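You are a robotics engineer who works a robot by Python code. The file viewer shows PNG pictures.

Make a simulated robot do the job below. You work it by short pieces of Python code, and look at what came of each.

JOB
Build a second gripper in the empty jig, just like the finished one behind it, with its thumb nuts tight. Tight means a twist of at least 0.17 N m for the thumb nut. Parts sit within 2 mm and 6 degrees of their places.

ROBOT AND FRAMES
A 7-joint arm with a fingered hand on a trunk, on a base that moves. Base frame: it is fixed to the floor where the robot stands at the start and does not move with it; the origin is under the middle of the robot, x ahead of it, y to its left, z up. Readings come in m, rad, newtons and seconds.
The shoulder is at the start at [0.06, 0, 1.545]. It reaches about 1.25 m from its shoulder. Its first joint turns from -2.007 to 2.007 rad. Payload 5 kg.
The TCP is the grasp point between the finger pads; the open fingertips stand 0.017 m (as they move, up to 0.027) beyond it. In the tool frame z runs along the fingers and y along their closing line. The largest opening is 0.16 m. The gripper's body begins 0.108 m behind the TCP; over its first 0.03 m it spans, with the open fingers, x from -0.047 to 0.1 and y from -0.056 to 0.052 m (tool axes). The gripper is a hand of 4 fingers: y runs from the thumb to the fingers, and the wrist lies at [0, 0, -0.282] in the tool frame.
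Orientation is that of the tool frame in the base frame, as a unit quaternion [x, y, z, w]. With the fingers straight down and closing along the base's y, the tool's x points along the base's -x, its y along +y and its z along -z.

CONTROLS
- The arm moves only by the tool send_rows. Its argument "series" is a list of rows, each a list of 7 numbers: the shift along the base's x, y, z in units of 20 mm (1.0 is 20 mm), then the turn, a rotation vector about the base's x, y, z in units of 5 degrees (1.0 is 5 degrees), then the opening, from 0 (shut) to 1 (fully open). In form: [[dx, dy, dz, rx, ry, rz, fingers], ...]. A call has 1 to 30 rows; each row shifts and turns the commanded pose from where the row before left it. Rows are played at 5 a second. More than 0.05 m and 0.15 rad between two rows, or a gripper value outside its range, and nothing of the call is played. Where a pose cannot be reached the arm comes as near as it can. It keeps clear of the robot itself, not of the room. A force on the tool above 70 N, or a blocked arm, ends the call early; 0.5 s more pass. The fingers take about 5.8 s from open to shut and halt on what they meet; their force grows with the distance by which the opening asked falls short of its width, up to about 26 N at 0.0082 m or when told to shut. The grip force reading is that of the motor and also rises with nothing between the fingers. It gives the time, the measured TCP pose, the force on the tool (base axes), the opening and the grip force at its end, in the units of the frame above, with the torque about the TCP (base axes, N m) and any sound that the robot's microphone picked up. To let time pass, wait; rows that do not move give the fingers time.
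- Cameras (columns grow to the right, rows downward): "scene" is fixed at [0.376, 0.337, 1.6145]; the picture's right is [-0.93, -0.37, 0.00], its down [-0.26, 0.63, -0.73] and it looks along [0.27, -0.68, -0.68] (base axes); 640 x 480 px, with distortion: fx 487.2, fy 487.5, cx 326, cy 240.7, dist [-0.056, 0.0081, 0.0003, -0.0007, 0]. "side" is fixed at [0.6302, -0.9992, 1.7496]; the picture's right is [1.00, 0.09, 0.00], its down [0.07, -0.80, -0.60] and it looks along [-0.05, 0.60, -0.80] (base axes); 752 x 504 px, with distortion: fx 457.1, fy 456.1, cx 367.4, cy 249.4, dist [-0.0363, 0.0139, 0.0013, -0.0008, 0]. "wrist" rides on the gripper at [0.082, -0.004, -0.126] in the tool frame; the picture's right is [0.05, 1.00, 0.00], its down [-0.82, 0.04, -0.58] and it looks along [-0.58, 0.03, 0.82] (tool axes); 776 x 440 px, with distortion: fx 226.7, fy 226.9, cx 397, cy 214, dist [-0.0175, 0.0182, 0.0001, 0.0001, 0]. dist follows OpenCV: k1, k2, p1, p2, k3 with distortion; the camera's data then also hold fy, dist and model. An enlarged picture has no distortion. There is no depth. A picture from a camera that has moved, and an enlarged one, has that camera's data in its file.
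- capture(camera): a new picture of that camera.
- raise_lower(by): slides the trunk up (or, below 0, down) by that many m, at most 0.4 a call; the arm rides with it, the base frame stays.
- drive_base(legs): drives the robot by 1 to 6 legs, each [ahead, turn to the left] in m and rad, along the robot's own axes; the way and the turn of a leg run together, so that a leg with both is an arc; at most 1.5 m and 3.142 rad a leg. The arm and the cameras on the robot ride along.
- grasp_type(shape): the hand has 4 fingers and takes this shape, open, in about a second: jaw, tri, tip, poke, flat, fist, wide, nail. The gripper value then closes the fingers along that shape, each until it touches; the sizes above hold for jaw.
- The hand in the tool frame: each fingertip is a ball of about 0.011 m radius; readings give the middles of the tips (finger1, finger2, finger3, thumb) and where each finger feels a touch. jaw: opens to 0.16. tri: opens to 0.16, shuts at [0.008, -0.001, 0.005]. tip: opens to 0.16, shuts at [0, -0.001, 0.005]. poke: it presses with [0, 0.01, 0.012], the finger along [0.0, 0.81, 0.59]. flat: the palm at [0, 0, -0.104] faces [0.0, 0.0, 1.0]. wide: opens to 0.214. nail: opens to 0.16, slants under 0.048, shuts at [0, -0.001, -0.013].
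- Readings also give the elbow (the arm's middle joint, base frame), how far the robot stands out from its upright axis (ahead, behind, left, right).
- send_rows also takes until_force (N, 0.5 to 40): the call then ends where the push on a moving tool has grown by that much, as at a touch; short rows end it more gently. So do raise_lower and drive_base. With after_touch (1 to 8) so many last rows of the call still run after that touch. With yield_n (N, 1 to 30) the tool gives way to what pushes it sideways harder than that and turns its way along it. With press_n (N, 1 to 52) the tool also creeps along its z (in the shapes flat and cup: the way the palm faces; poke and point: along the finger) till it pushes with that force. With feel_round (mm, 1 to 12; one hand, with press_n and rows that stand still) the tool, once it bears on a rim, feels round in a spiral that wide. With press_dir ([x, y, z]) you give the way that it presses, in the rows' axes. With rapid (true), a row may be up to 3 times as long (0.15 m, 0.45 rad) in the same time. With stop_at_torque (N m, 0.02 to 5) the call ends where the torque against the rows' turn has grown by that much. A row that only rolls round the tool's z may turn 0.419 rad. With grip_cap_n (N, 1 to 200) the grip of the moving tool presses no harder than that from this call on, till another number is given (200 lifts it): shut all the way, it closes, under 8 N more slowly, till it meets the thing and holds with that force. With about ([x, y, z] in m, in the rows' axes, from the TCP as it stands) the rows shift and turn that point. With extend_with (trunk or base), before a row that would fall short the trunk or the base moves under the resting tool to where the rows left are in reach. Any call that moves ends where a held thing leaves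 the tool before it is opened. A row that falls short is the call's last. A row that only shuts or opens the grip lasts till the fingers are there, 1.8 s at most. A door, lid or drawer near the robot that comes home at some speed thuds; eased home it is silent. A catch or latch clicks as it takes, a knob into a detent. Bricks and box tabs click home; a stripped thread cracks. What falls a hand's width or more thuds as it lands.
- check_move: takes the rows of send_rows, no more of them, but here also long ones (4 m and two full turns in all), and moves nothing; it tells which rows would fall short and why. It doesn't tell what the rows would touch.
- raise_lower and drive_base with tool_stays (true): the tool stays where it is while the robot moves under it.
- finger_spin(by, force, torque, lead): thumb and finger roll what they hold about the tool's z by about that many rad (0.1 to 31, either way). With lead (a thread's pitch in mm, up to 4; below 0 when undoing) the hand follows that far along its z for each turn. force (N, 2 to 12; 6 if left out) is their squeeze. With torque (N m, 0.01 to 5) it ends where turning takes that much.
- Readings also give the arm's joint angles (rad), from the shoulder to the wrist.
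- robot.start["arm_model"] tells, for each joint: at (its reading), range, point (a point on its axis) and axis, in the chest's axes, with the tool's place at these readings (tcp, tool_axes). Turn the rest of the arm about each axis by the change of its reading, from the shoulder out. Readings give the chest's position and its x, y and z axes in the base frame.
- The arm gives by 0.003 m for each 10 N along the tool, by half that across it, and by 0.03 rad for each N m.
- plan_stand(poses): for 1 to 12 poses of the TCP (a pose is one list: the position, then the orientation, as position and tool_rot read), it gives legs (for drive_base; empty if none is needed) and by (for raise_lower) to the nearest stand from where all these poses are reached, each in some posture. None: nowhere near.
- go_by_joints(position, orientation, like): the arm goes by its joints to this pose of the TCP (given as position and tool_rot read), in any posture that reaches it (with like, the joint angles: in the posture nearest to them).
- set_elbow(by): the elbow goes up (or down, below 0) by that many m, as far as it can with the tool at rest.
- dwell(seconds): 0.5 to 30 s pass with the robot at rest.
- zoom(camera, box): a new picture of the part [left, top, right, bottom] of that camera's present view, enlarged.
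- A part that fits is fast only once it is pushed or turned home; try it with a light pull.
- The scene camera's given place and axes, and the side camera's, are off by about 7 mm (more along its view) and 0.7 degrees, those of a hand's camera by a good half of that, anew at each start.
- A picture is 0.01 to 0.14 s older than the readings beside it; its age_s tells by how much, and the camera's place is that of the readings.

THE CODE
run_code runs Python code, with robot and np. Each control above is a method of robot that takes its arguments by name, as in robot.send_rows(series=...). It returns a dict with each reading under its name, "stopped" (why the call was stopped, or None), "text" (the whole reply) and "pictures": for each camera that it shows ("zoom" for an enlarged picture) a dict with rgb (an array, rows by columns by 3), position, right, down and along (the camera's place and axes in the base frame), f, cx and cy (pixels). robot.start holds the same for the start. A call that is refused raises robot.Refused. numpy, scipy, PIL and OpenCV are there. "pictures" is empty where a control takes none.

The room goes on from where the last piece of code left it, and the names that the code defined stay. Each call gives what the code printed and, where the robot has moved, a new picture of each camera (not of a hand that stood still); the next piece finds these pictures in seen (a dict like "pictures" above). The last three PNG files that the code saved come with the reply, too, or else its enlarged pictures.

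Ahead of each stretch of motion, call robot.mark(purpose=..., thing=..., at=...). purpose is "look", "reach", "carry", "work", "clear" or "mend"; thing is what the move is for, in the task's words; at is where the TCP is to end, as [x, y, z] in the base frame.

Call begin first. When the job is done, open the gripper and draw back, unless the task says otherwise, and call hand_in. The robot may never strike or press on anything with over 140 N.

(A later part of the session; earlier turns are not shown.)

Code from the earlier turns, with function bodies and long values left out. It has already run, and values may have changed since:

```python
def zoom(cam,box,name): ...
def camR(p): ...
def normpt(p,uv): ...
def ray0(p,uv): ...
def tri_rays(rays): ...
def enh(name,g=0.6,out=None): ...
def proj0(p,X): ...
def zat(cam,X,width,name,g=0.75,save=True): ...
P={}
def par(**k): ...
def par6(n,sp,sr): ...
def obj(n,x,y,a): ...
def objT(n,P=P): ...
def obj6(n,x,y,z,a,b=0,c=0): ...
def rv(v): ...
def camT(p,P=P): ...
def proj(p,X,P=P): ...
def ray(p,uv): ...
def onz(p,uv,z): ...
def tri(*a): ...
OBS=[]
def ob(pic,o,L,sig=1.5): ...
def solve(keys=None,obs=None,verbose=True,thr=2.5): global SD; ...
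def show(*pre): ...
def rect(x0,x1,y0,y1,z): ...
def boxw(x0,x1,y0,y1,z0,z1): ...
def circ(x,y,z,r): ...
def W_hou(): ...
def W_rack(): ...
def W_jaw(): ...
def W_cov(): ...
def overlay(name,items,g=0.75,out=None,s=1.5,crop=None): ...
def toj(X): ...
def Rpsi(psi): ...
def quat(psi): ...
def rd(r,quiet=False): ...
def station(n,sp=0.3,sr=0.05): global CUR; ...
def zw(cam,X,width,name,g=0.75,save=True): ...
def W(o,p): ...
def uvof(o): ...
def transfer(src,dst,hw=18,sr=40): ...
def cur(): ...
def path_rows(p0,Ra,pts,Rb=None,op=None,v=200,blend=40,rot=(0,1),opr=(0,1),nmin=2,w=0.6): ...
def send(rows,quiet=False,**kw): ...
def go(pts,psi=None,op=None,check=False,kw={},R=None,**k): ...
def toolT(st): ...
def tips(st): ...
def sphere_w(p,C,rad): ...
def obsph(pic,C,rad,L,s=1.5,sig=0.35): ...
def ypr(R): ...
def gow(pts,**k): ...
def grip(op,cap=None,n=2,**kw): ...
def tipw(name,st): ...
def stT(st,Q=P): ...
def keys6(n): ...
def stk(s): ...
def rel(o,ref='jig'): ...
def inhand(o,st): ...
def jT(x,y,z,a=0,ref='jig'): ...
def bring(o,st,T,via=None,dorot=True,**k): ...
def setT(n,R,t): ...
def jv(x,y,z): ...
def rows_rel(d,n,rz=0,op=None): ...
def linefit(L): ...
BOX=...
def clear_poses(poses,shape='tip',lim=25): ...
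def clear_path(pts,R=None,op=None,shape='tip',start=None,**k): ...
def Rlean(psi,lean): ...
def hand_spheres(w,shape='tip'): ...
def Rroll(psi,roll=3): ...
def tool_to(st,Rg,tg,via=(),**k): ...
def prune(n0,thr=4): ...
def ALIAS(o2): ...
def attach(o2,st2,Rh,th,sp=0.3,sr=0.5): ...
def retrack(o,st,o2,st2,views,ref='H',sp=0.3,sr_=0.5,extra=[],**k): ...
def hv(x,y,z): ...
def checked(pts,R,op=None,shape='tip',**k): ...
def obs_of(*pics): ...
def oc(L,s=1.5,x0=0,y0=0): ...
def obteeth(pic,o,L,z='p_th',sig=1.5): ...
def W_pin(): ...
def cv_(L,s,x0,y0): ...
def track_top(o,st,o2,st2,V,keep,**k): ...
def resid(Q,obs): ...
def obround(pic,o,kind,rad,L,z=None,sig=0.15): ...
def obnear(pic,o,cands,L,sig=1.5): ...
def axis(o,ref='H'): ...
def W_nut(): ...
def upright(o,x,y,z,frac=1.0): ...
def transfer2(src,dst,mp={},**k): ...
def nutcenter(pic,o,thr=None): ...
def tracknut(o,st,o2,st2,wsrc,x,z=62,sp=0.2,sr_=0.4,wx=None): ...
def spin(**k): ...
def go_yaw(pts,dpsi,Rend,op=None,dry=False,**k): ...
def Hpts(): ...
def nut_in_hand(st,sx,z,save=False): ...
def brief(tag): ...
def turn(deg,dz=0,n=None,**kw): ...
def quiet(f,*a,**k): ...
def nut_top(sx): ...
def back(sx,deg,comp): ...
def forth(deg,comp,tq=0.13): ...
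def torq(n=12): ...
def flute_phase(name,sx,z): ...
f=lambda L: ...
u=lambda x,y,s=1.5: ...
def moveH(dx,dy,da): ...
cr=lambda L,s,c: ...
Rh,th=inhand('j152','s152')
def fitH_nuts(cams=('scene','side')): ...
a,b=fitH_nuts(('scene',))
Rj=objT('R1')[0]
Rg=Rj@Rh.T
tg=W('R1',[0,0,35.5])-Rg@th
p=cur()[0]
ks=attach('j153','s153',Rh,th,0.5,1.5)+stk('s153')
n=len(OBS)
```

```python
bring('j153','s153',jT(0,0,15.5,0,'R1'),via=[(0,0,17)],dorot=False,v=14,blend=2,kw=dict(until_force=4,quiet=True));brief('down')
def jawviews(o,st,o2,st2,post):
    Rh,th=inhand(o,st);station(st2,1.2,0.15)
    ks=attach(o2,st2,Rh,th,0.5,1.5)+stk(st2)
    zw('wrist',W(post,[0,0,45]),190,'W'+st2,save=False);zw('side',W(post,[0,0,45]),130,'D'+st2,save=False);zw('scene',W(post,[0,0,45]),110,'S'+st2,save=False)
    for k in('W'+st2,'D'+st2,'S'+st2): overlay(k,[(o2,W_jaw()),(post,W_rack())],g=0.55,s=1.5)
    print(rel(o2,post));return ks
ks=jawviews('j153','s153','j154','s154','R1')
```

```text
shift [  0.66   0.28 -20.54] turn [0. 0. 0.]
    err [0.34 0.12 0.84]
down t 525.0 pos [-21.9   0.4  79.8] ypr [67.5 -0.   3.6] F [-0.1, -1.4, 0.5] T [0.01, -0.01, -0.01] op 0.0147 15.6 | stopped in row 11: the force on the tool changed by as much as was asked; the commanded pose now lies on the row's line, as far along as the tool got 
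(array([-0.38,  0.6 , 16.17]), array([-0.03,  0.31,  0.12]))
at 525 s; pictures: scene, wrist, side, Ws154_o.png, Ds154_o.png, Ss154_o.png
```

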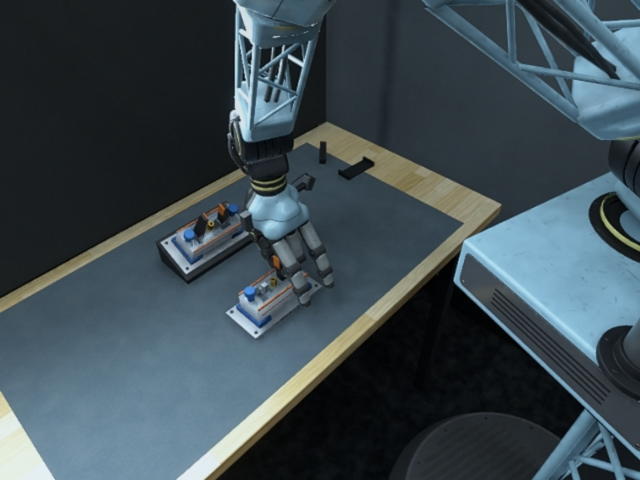

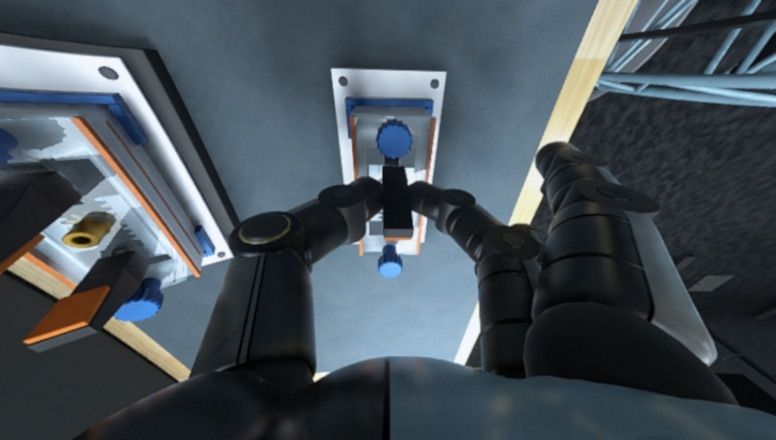

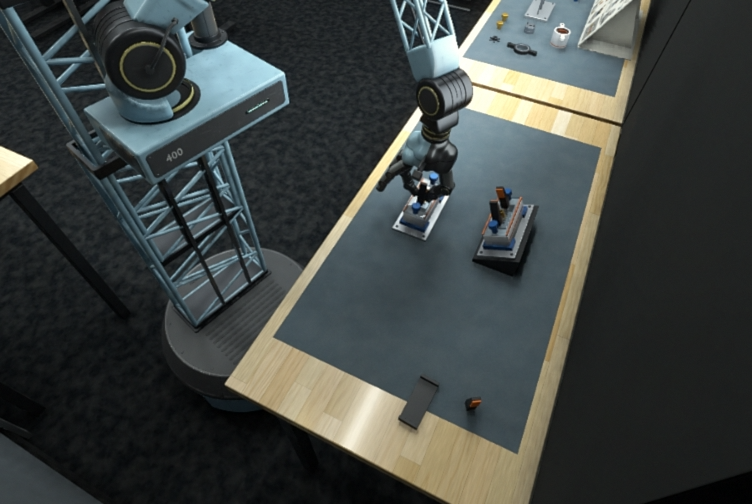

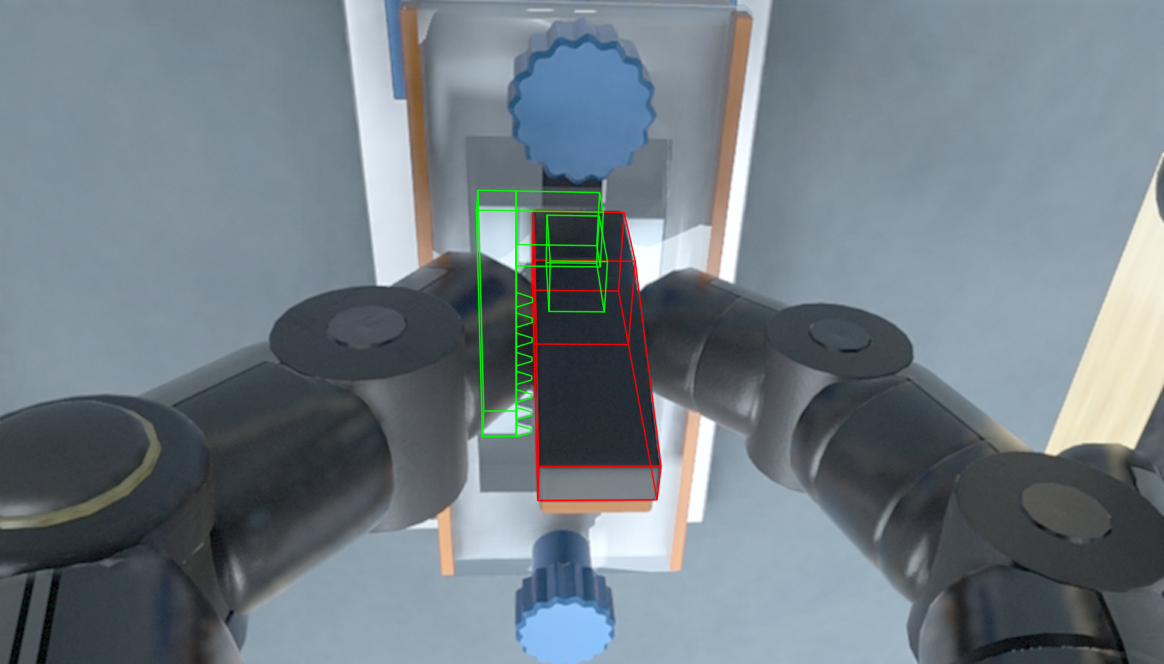

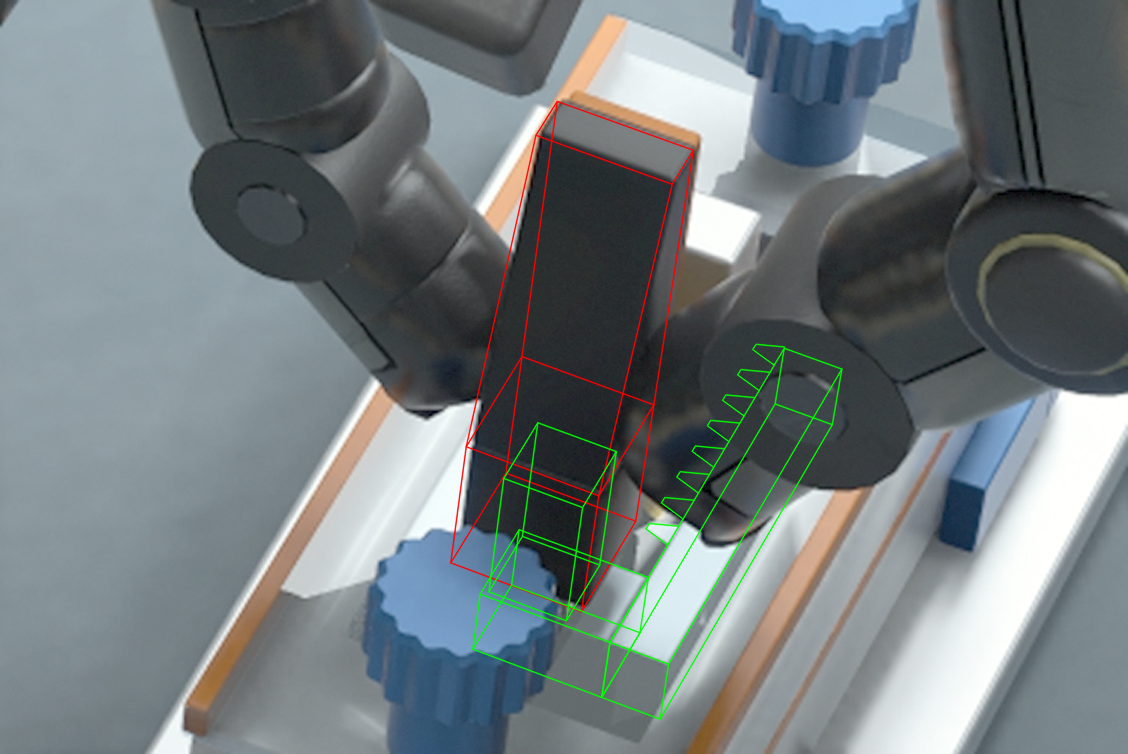

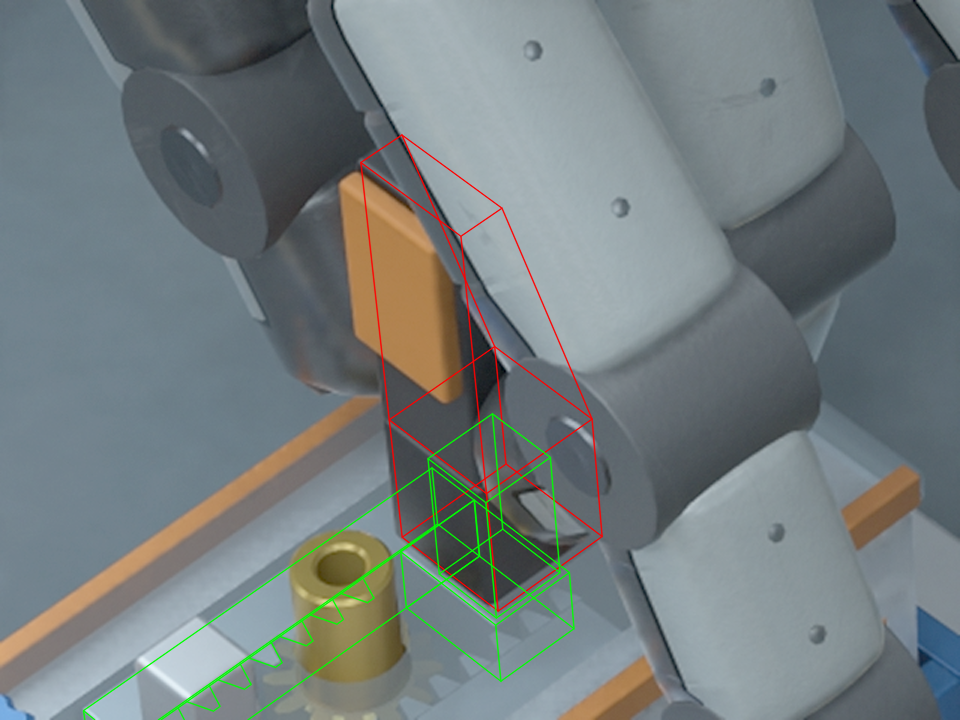

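```python
zw('scene',W('R1',[0,0,28]),60,'S154b',save=False);zw('side',W('R1',[0,0,50]),80,'D154b',save=False)
overlay('D154b',[('j154',W_jaw())],g=0.6,s=2.2,crop=(220,0,560,504));overlay('S154b',[('j154',W_jaw())],g=0.6,s=2,crop=(150,20,500,460))
```

```text
at 525 s; pictures: D154b_o.png, S154b_o.png
```

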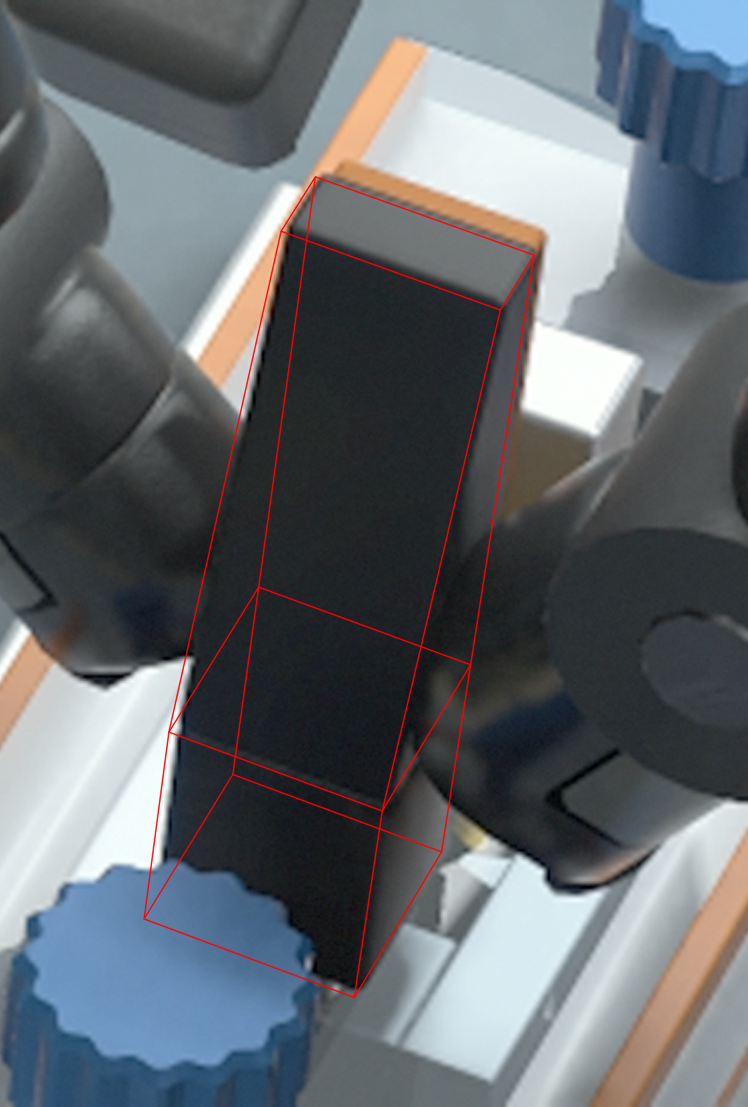

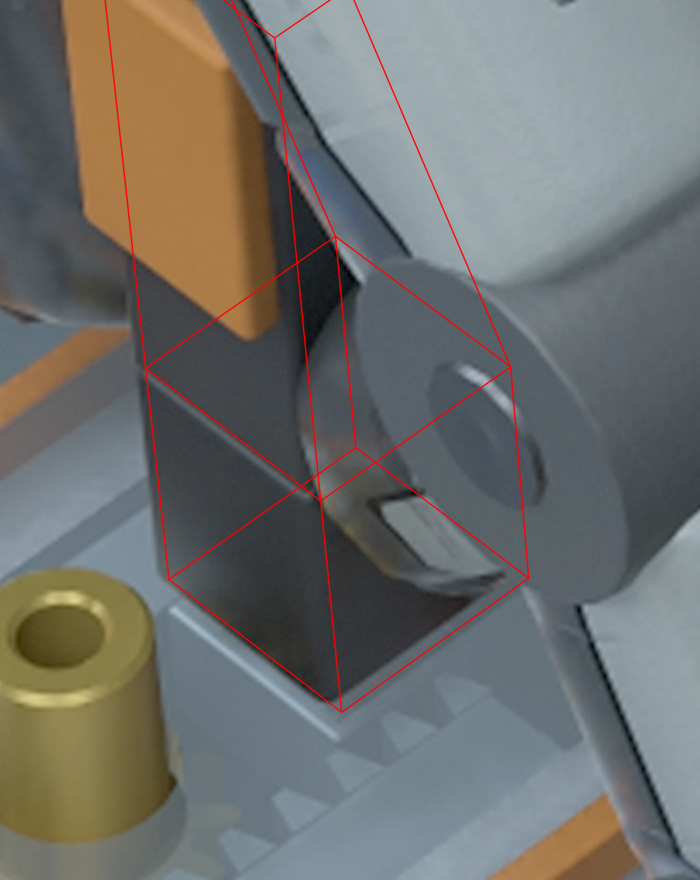

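```python
n=len(OBS)
ob('D154b','j154',list(zip(['j_a,j_b,j_zt','j_a,-j_b,j_zt','j_a-j_tt,j_b,j_zt','j_a-j_tt,-j_b,j_zt','-j_a,-j_b,0','-j_a,j_b,j_zb'],cr([(320,173),(539,250),(286,228),(505,306),(361,992),(177,727)],2.2,(220,0)))),1.0)
ob('S154b','j154',list(zip(['j_a,-j_b,0','j_a,j_b,0','j_a,-j_b,j_zb'],cr([(158,573),(331,706),(137,365)],2,(150,20)))),1.0)
ob('Ws154','j154',[('-j_a,-j_b,0',u(532,211)),('-j_a,j_b,0',u(624,212)),('j_a-j_tt,-j_b,j_zt',u(537,466)),('j_a-j_tt,j_b,j_zt',u(661,466))],1.2)
solve(ks,OBS[n:]);print(rel('j154','H'),rel('j154','jig'))
robot.mark(purpose='work',thing='jaw',at=list(map(float,(cur()[0]-[0,0,1])/1000)))
r=send(rows_rel([0,0,-5],6),quiet=True,until_force=9,grip_cap_n=24);brief('press')
zw('scene',W('R1',[0,0,28]),60,'S155b',save=False);zw('side',W('R1',[0,0,50]),80,'D155b',save=False)
overlay('D155b',[('j154',W_jaw())],g=0.6,s=2.2,crop=(220,0,560,504));overlay('S155b',[('j154',W_jaw())],g=0.6,s=2,crop=(150,20,500,460))
```

```text
rms 0.41957342605634723
(array([-22.63,   1.37,  46.58]), array([-0.51,  0.09, -0.03])) (array([-22.65,   1.56,  54.58]), array([-1.03,  0.09, -0.03]))
press t 527.1 pos [-22.    0.9  79.8] ypr [67.6 -0.1  3.7] F [0.0, -0.8, 1.3] T [0.01, 0.03, -0.01] op 0.0152 23.8 | stopped in row 6: the force on the tool changed by as much as was asked; the commanded pose now lies on the row's line, as far along as the tool got
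at 527 s; pictures: scene, wrist, side, D155b_o.png, S155b_o.png
```

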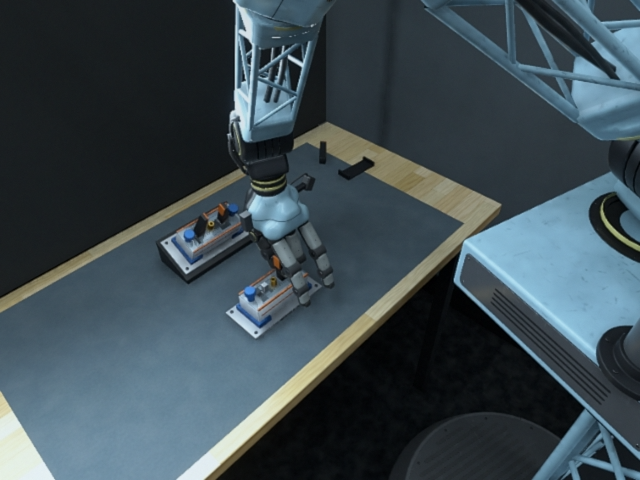

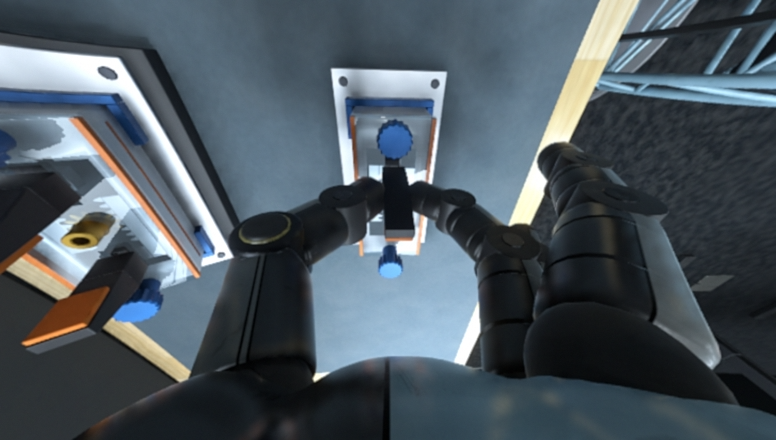

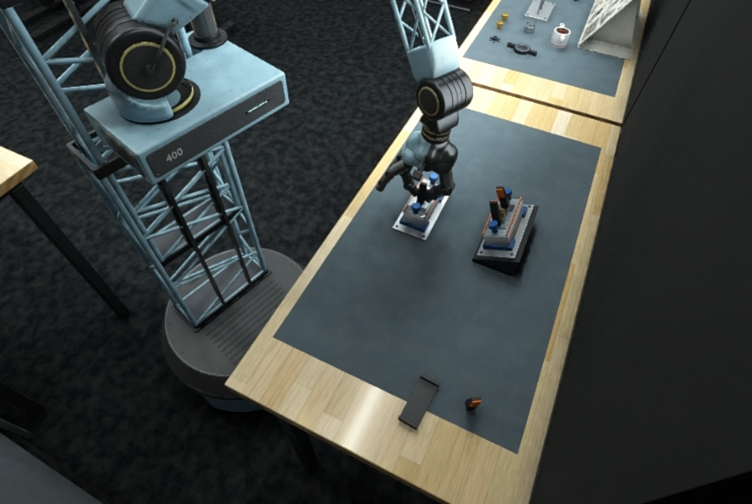

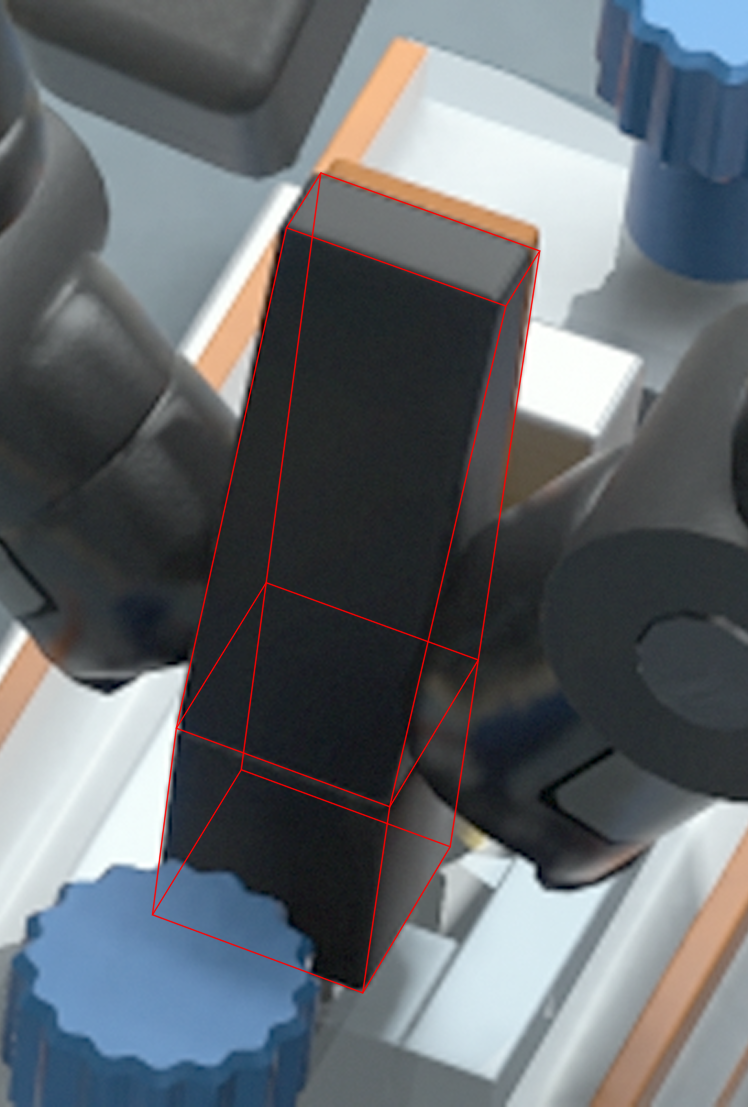

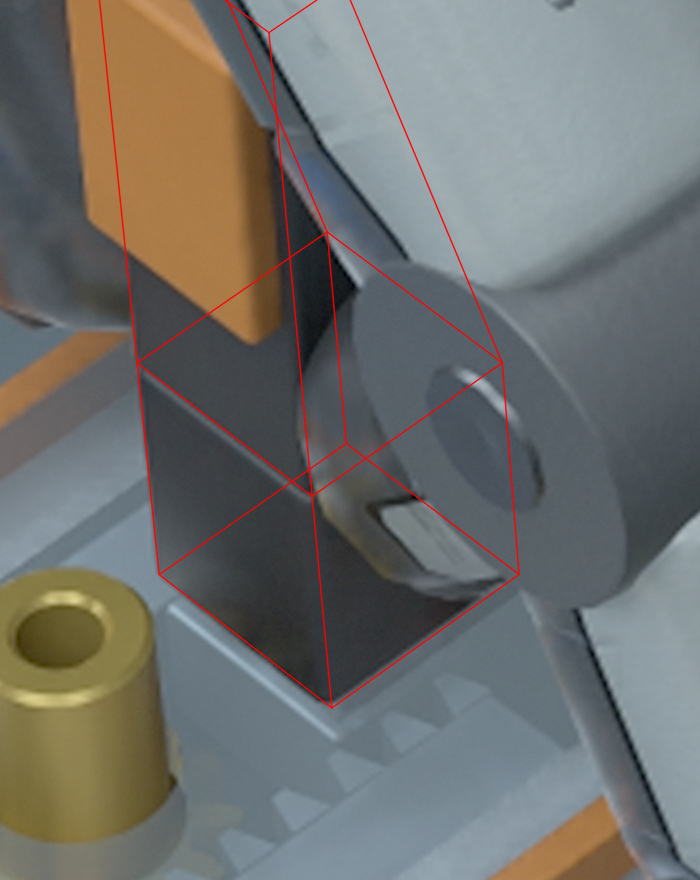

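```python
d=hv(-7.5,-1.5,0.2)
robot.mark(purpose='mend',thing='rack and jaw',at=list(map(float,(cur()[0]+d)/1000)))
r=send(rows_rel(d,8),quiet=True,until_force=5);brief('slid')
setT('R1',*jT(-30,0.2,30,-0.4,'H'));setT('R2',*jT(29,0.5,30,179.3,'H'))
ks=jawviews('j154','s154','j156','s156','R1')
zw('scene',W('H',[0,0,45]),110,'Sh',save=False);overlay('Sh',[('j156',W_jaw()),('R1',W_rack()),('R2',W_rack()),('H',W_hou())],g=0.7,s=2)
zw('side',W('H',[-10,0,60]),130,'Dh',save=False);overlay('Dh',[('j156',W_jaw()),('R1',W_rack()),('R2',W_rack()),('H',W_hou())],g=0.7,s=2)
overlay('Ws156',[('j156',W_jaw()),('R1',W_rack()),('R2',W_rack()),('H',W_hou())],g=0.7,s=2.5,crop=(250,0,520,440))
```

```text
slid t 529.0 pos [-28.5   0.2  80.6] ypr [67.7  0.1  3.6] F [0.2, 0.2, 1.8] T [-0.01, 0.02, 0.0] op 0.0152 24.3 |  
(array([ 0.76, -0.24, 15.43]), array([-0.11,  0.15, -0.11]))
at 529 s; pictures: scene, wrist, side, Sh_o.png, Dh_o.png, Ws156_o.png
```

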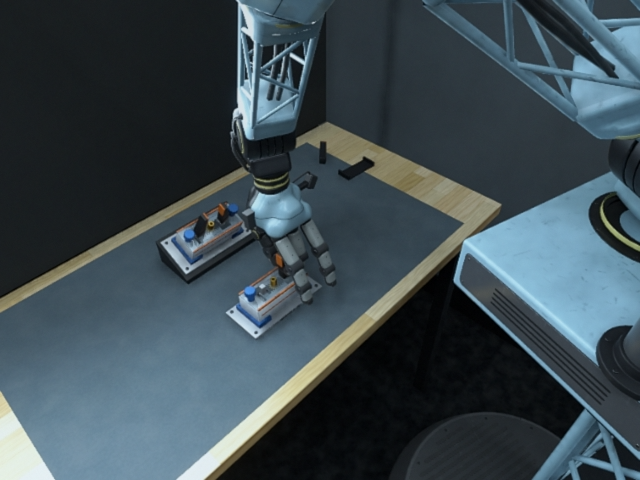

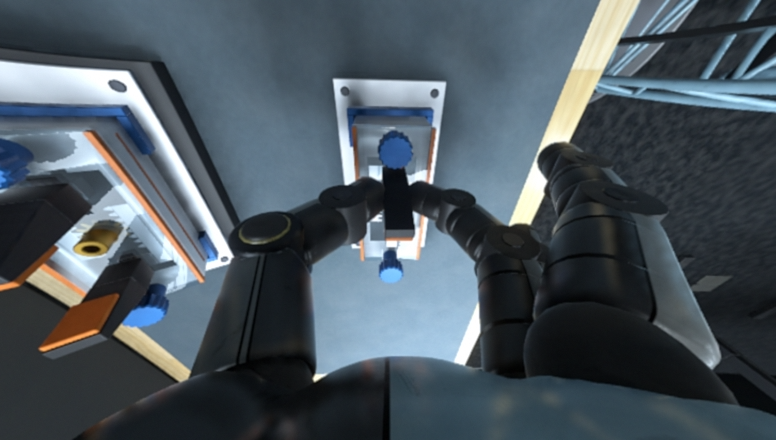

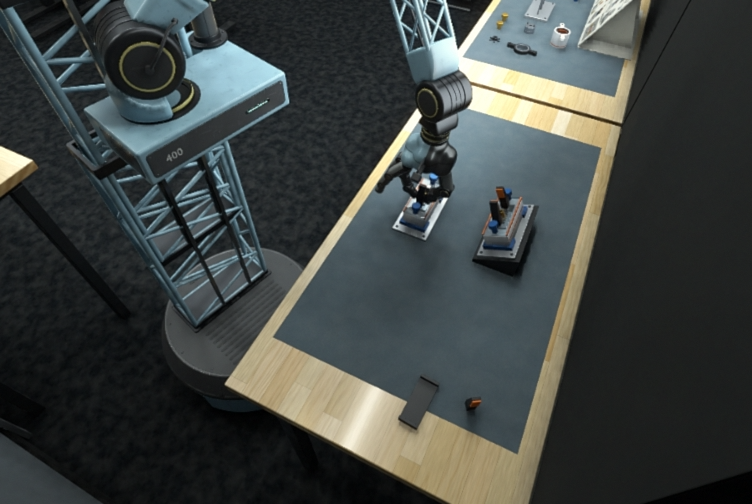

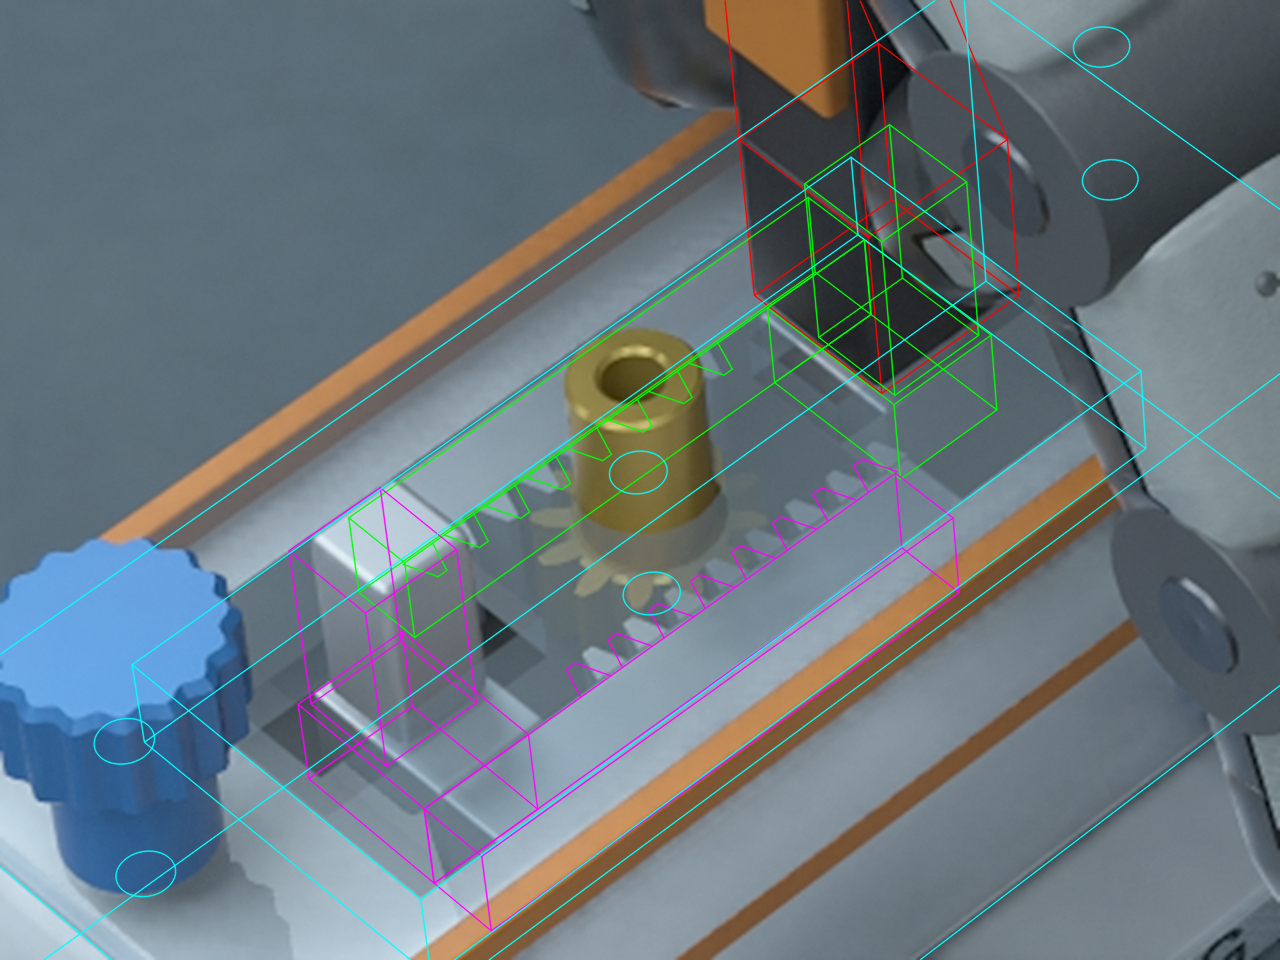

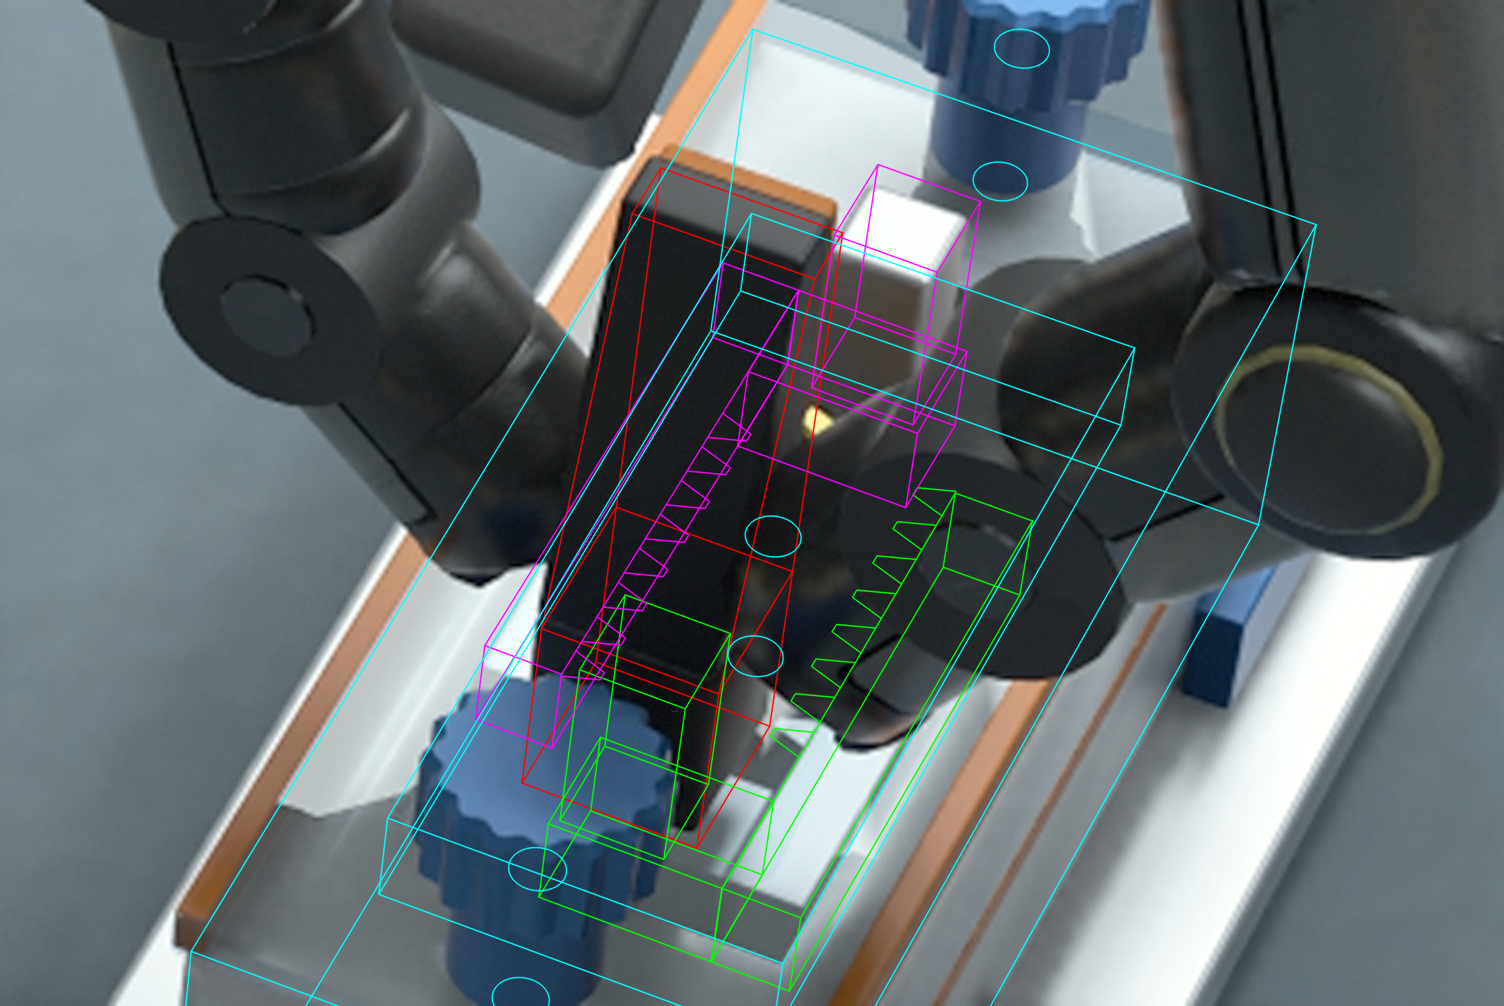

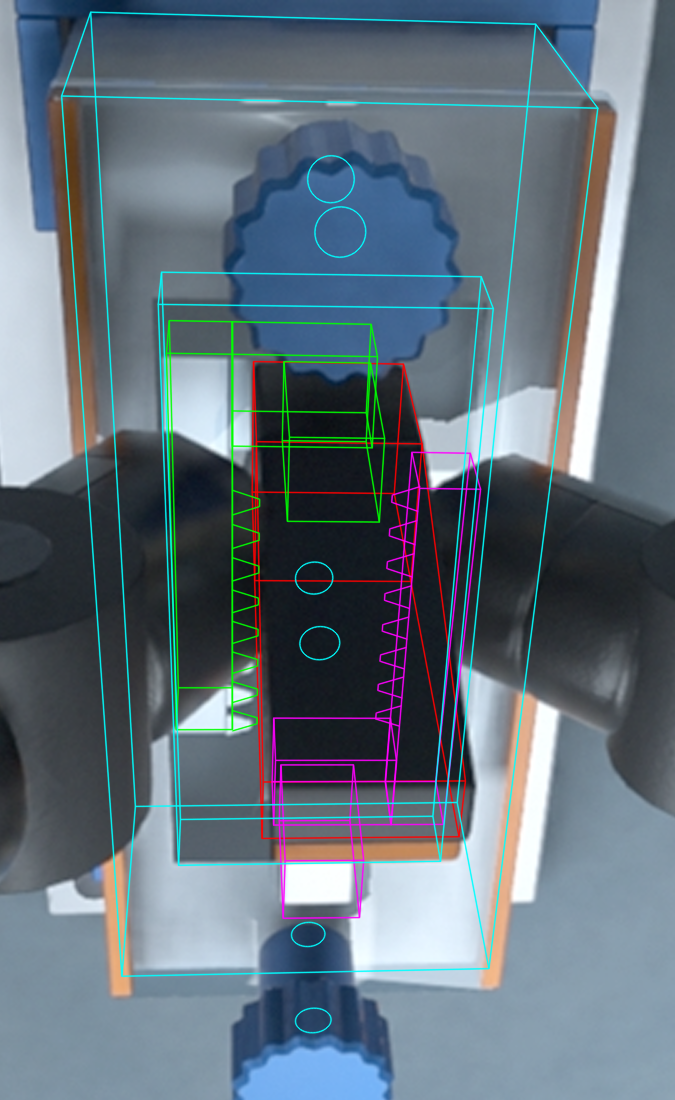

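```python
def inH(X): return ((X-objT('H')[1])@objT('H')[0]).round(2)
print({k:round(P[k],2) for k in P if k.startswith('r_')})
zH=lambda z:objT('H')[1][2]+z
for nm,act,mod,z in [('Dh',(801,903),(801,917),39.7),('Dh',(722,875),(722,889),39.7),('Sh',(760,315),(768,310),39.7),('Sh',(884,412),(894,404),39.7)]:
    print('R1',(inH(onz(nm,u(*act,2),zH(z)))-inH(onz(nm,u(*mod,2),zH(z)))+[-30,0.2,0]).round(2))
print('R2 post',inH(onz('Sh',u(393,537,2),zH(59.4))),inH(onz('Dh',u(903,230,2),zH(59.4))))
n=len(OBS)
ob('Dh','j156',list(zip(['j_a,j_b,j_zt','j_a,-j_b,j_zt','j_a-j_tt,j_b,j_zt','j_a-j_tt,-j_b,j_zt','-j_a,-j_b,0'],[u(x,y,2) for x,y in[(650,153),(834,219),(621,199),(806,265),(695,832)]])),1.0)
ob('Sh','j156',list(zip(['j_a,-j_b,0','j_a,j_b,0','j_a,-j_b,j_zb'],[u(x,y,2) for x,y in[(756,290),(884,388),(741,136)]])),1.0)
solve(ks,OBS[n:]);print(rel('j156','H'));fitH_nuts()
```

```text
{'r_bx': 5.8, 'r_by': 5.77, 'r_yi': 10.91, 'r_yo': 18.42, 'r_L': 47.87, 'r_h': 9.75, 'r_ph': 29.37, 'r_yt': 7.61, 'r_t0': 13.38, 'r_p': 4.72}
R1 [-28.48   0.83   0.  ]
R1 [-28.48   0.84   0.  ]
R1 [-29.1    0.13   0.  ]
R1 [-28.75   0.26   0.  ]
R2 post [26.88  0.71 59.4 ] [27.38  0.23 59.4 ]
rms 0.5318631564290617
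(array([-28.93,   0.59,  46.7 ]), array([-0.01, -0.21, -0.36]))
56 [[55.78 -0.   70.77]]
-56 [[-58.16 -10.45  70.77]]
at 529 s; pictures: 812_zoom.png, 813_zoom.png, 814_zoom.png
```

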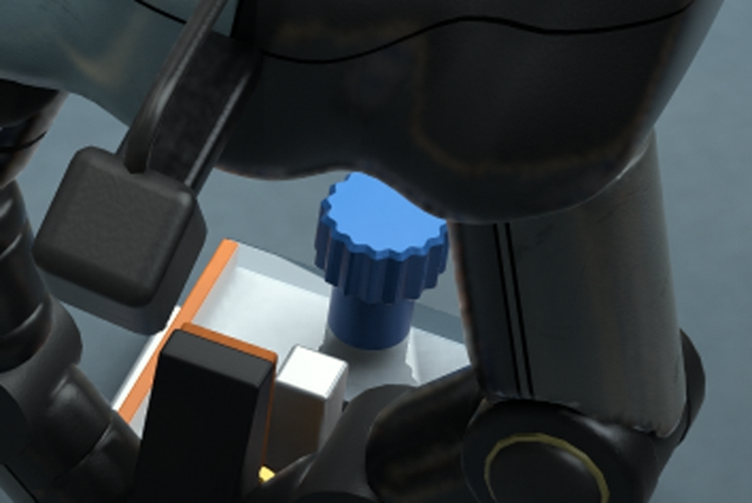

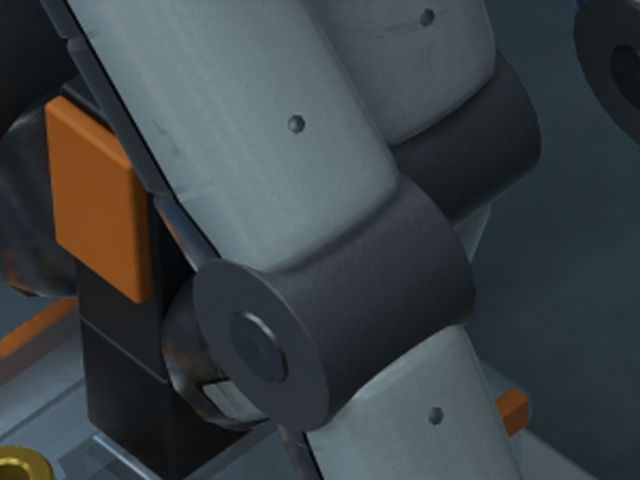

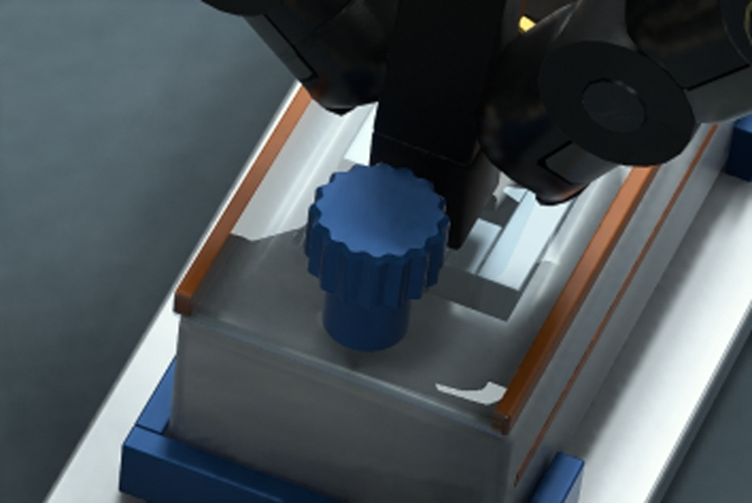

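```python
r=send(rows_rel(hv(-1.3,-0.4,0),3),quiet=True,until_force=5);brief('slid')
setT('R1',*jT(-30,0.2,30,-0.2,'H'));setT('R2',*jT(28.4,0.5,30,179.3,'H'));setT('J1',*jT(-30,0,46.5,0,'H'))
zw('scene',W('H',[0,0,45]),110,'Sh',save=False);overlay('Sh',[('J1',W_jaw()),('R2',W_rack()),('H',W_hou())],g=0.7,s=2)
zw('side',W('H',[-10,0,60]),130,'Dh',save=False);overlay('Dh',[('J1',W_jaw()),('R2',W_rack()),('H',W_hou())],g=0.7,s=2)
```

```text
slid t 529.8 pos [-29.8   0.9  80. ] ypr [67.7  0.1  3.6] F [1.8, 3.3, 2.9] T [0.04, 0.06, 0.01] op 0.0152 23.7 |
at 530 s; pictures: scene, wrist, side, Sh_o.png, Dh_o.png
```

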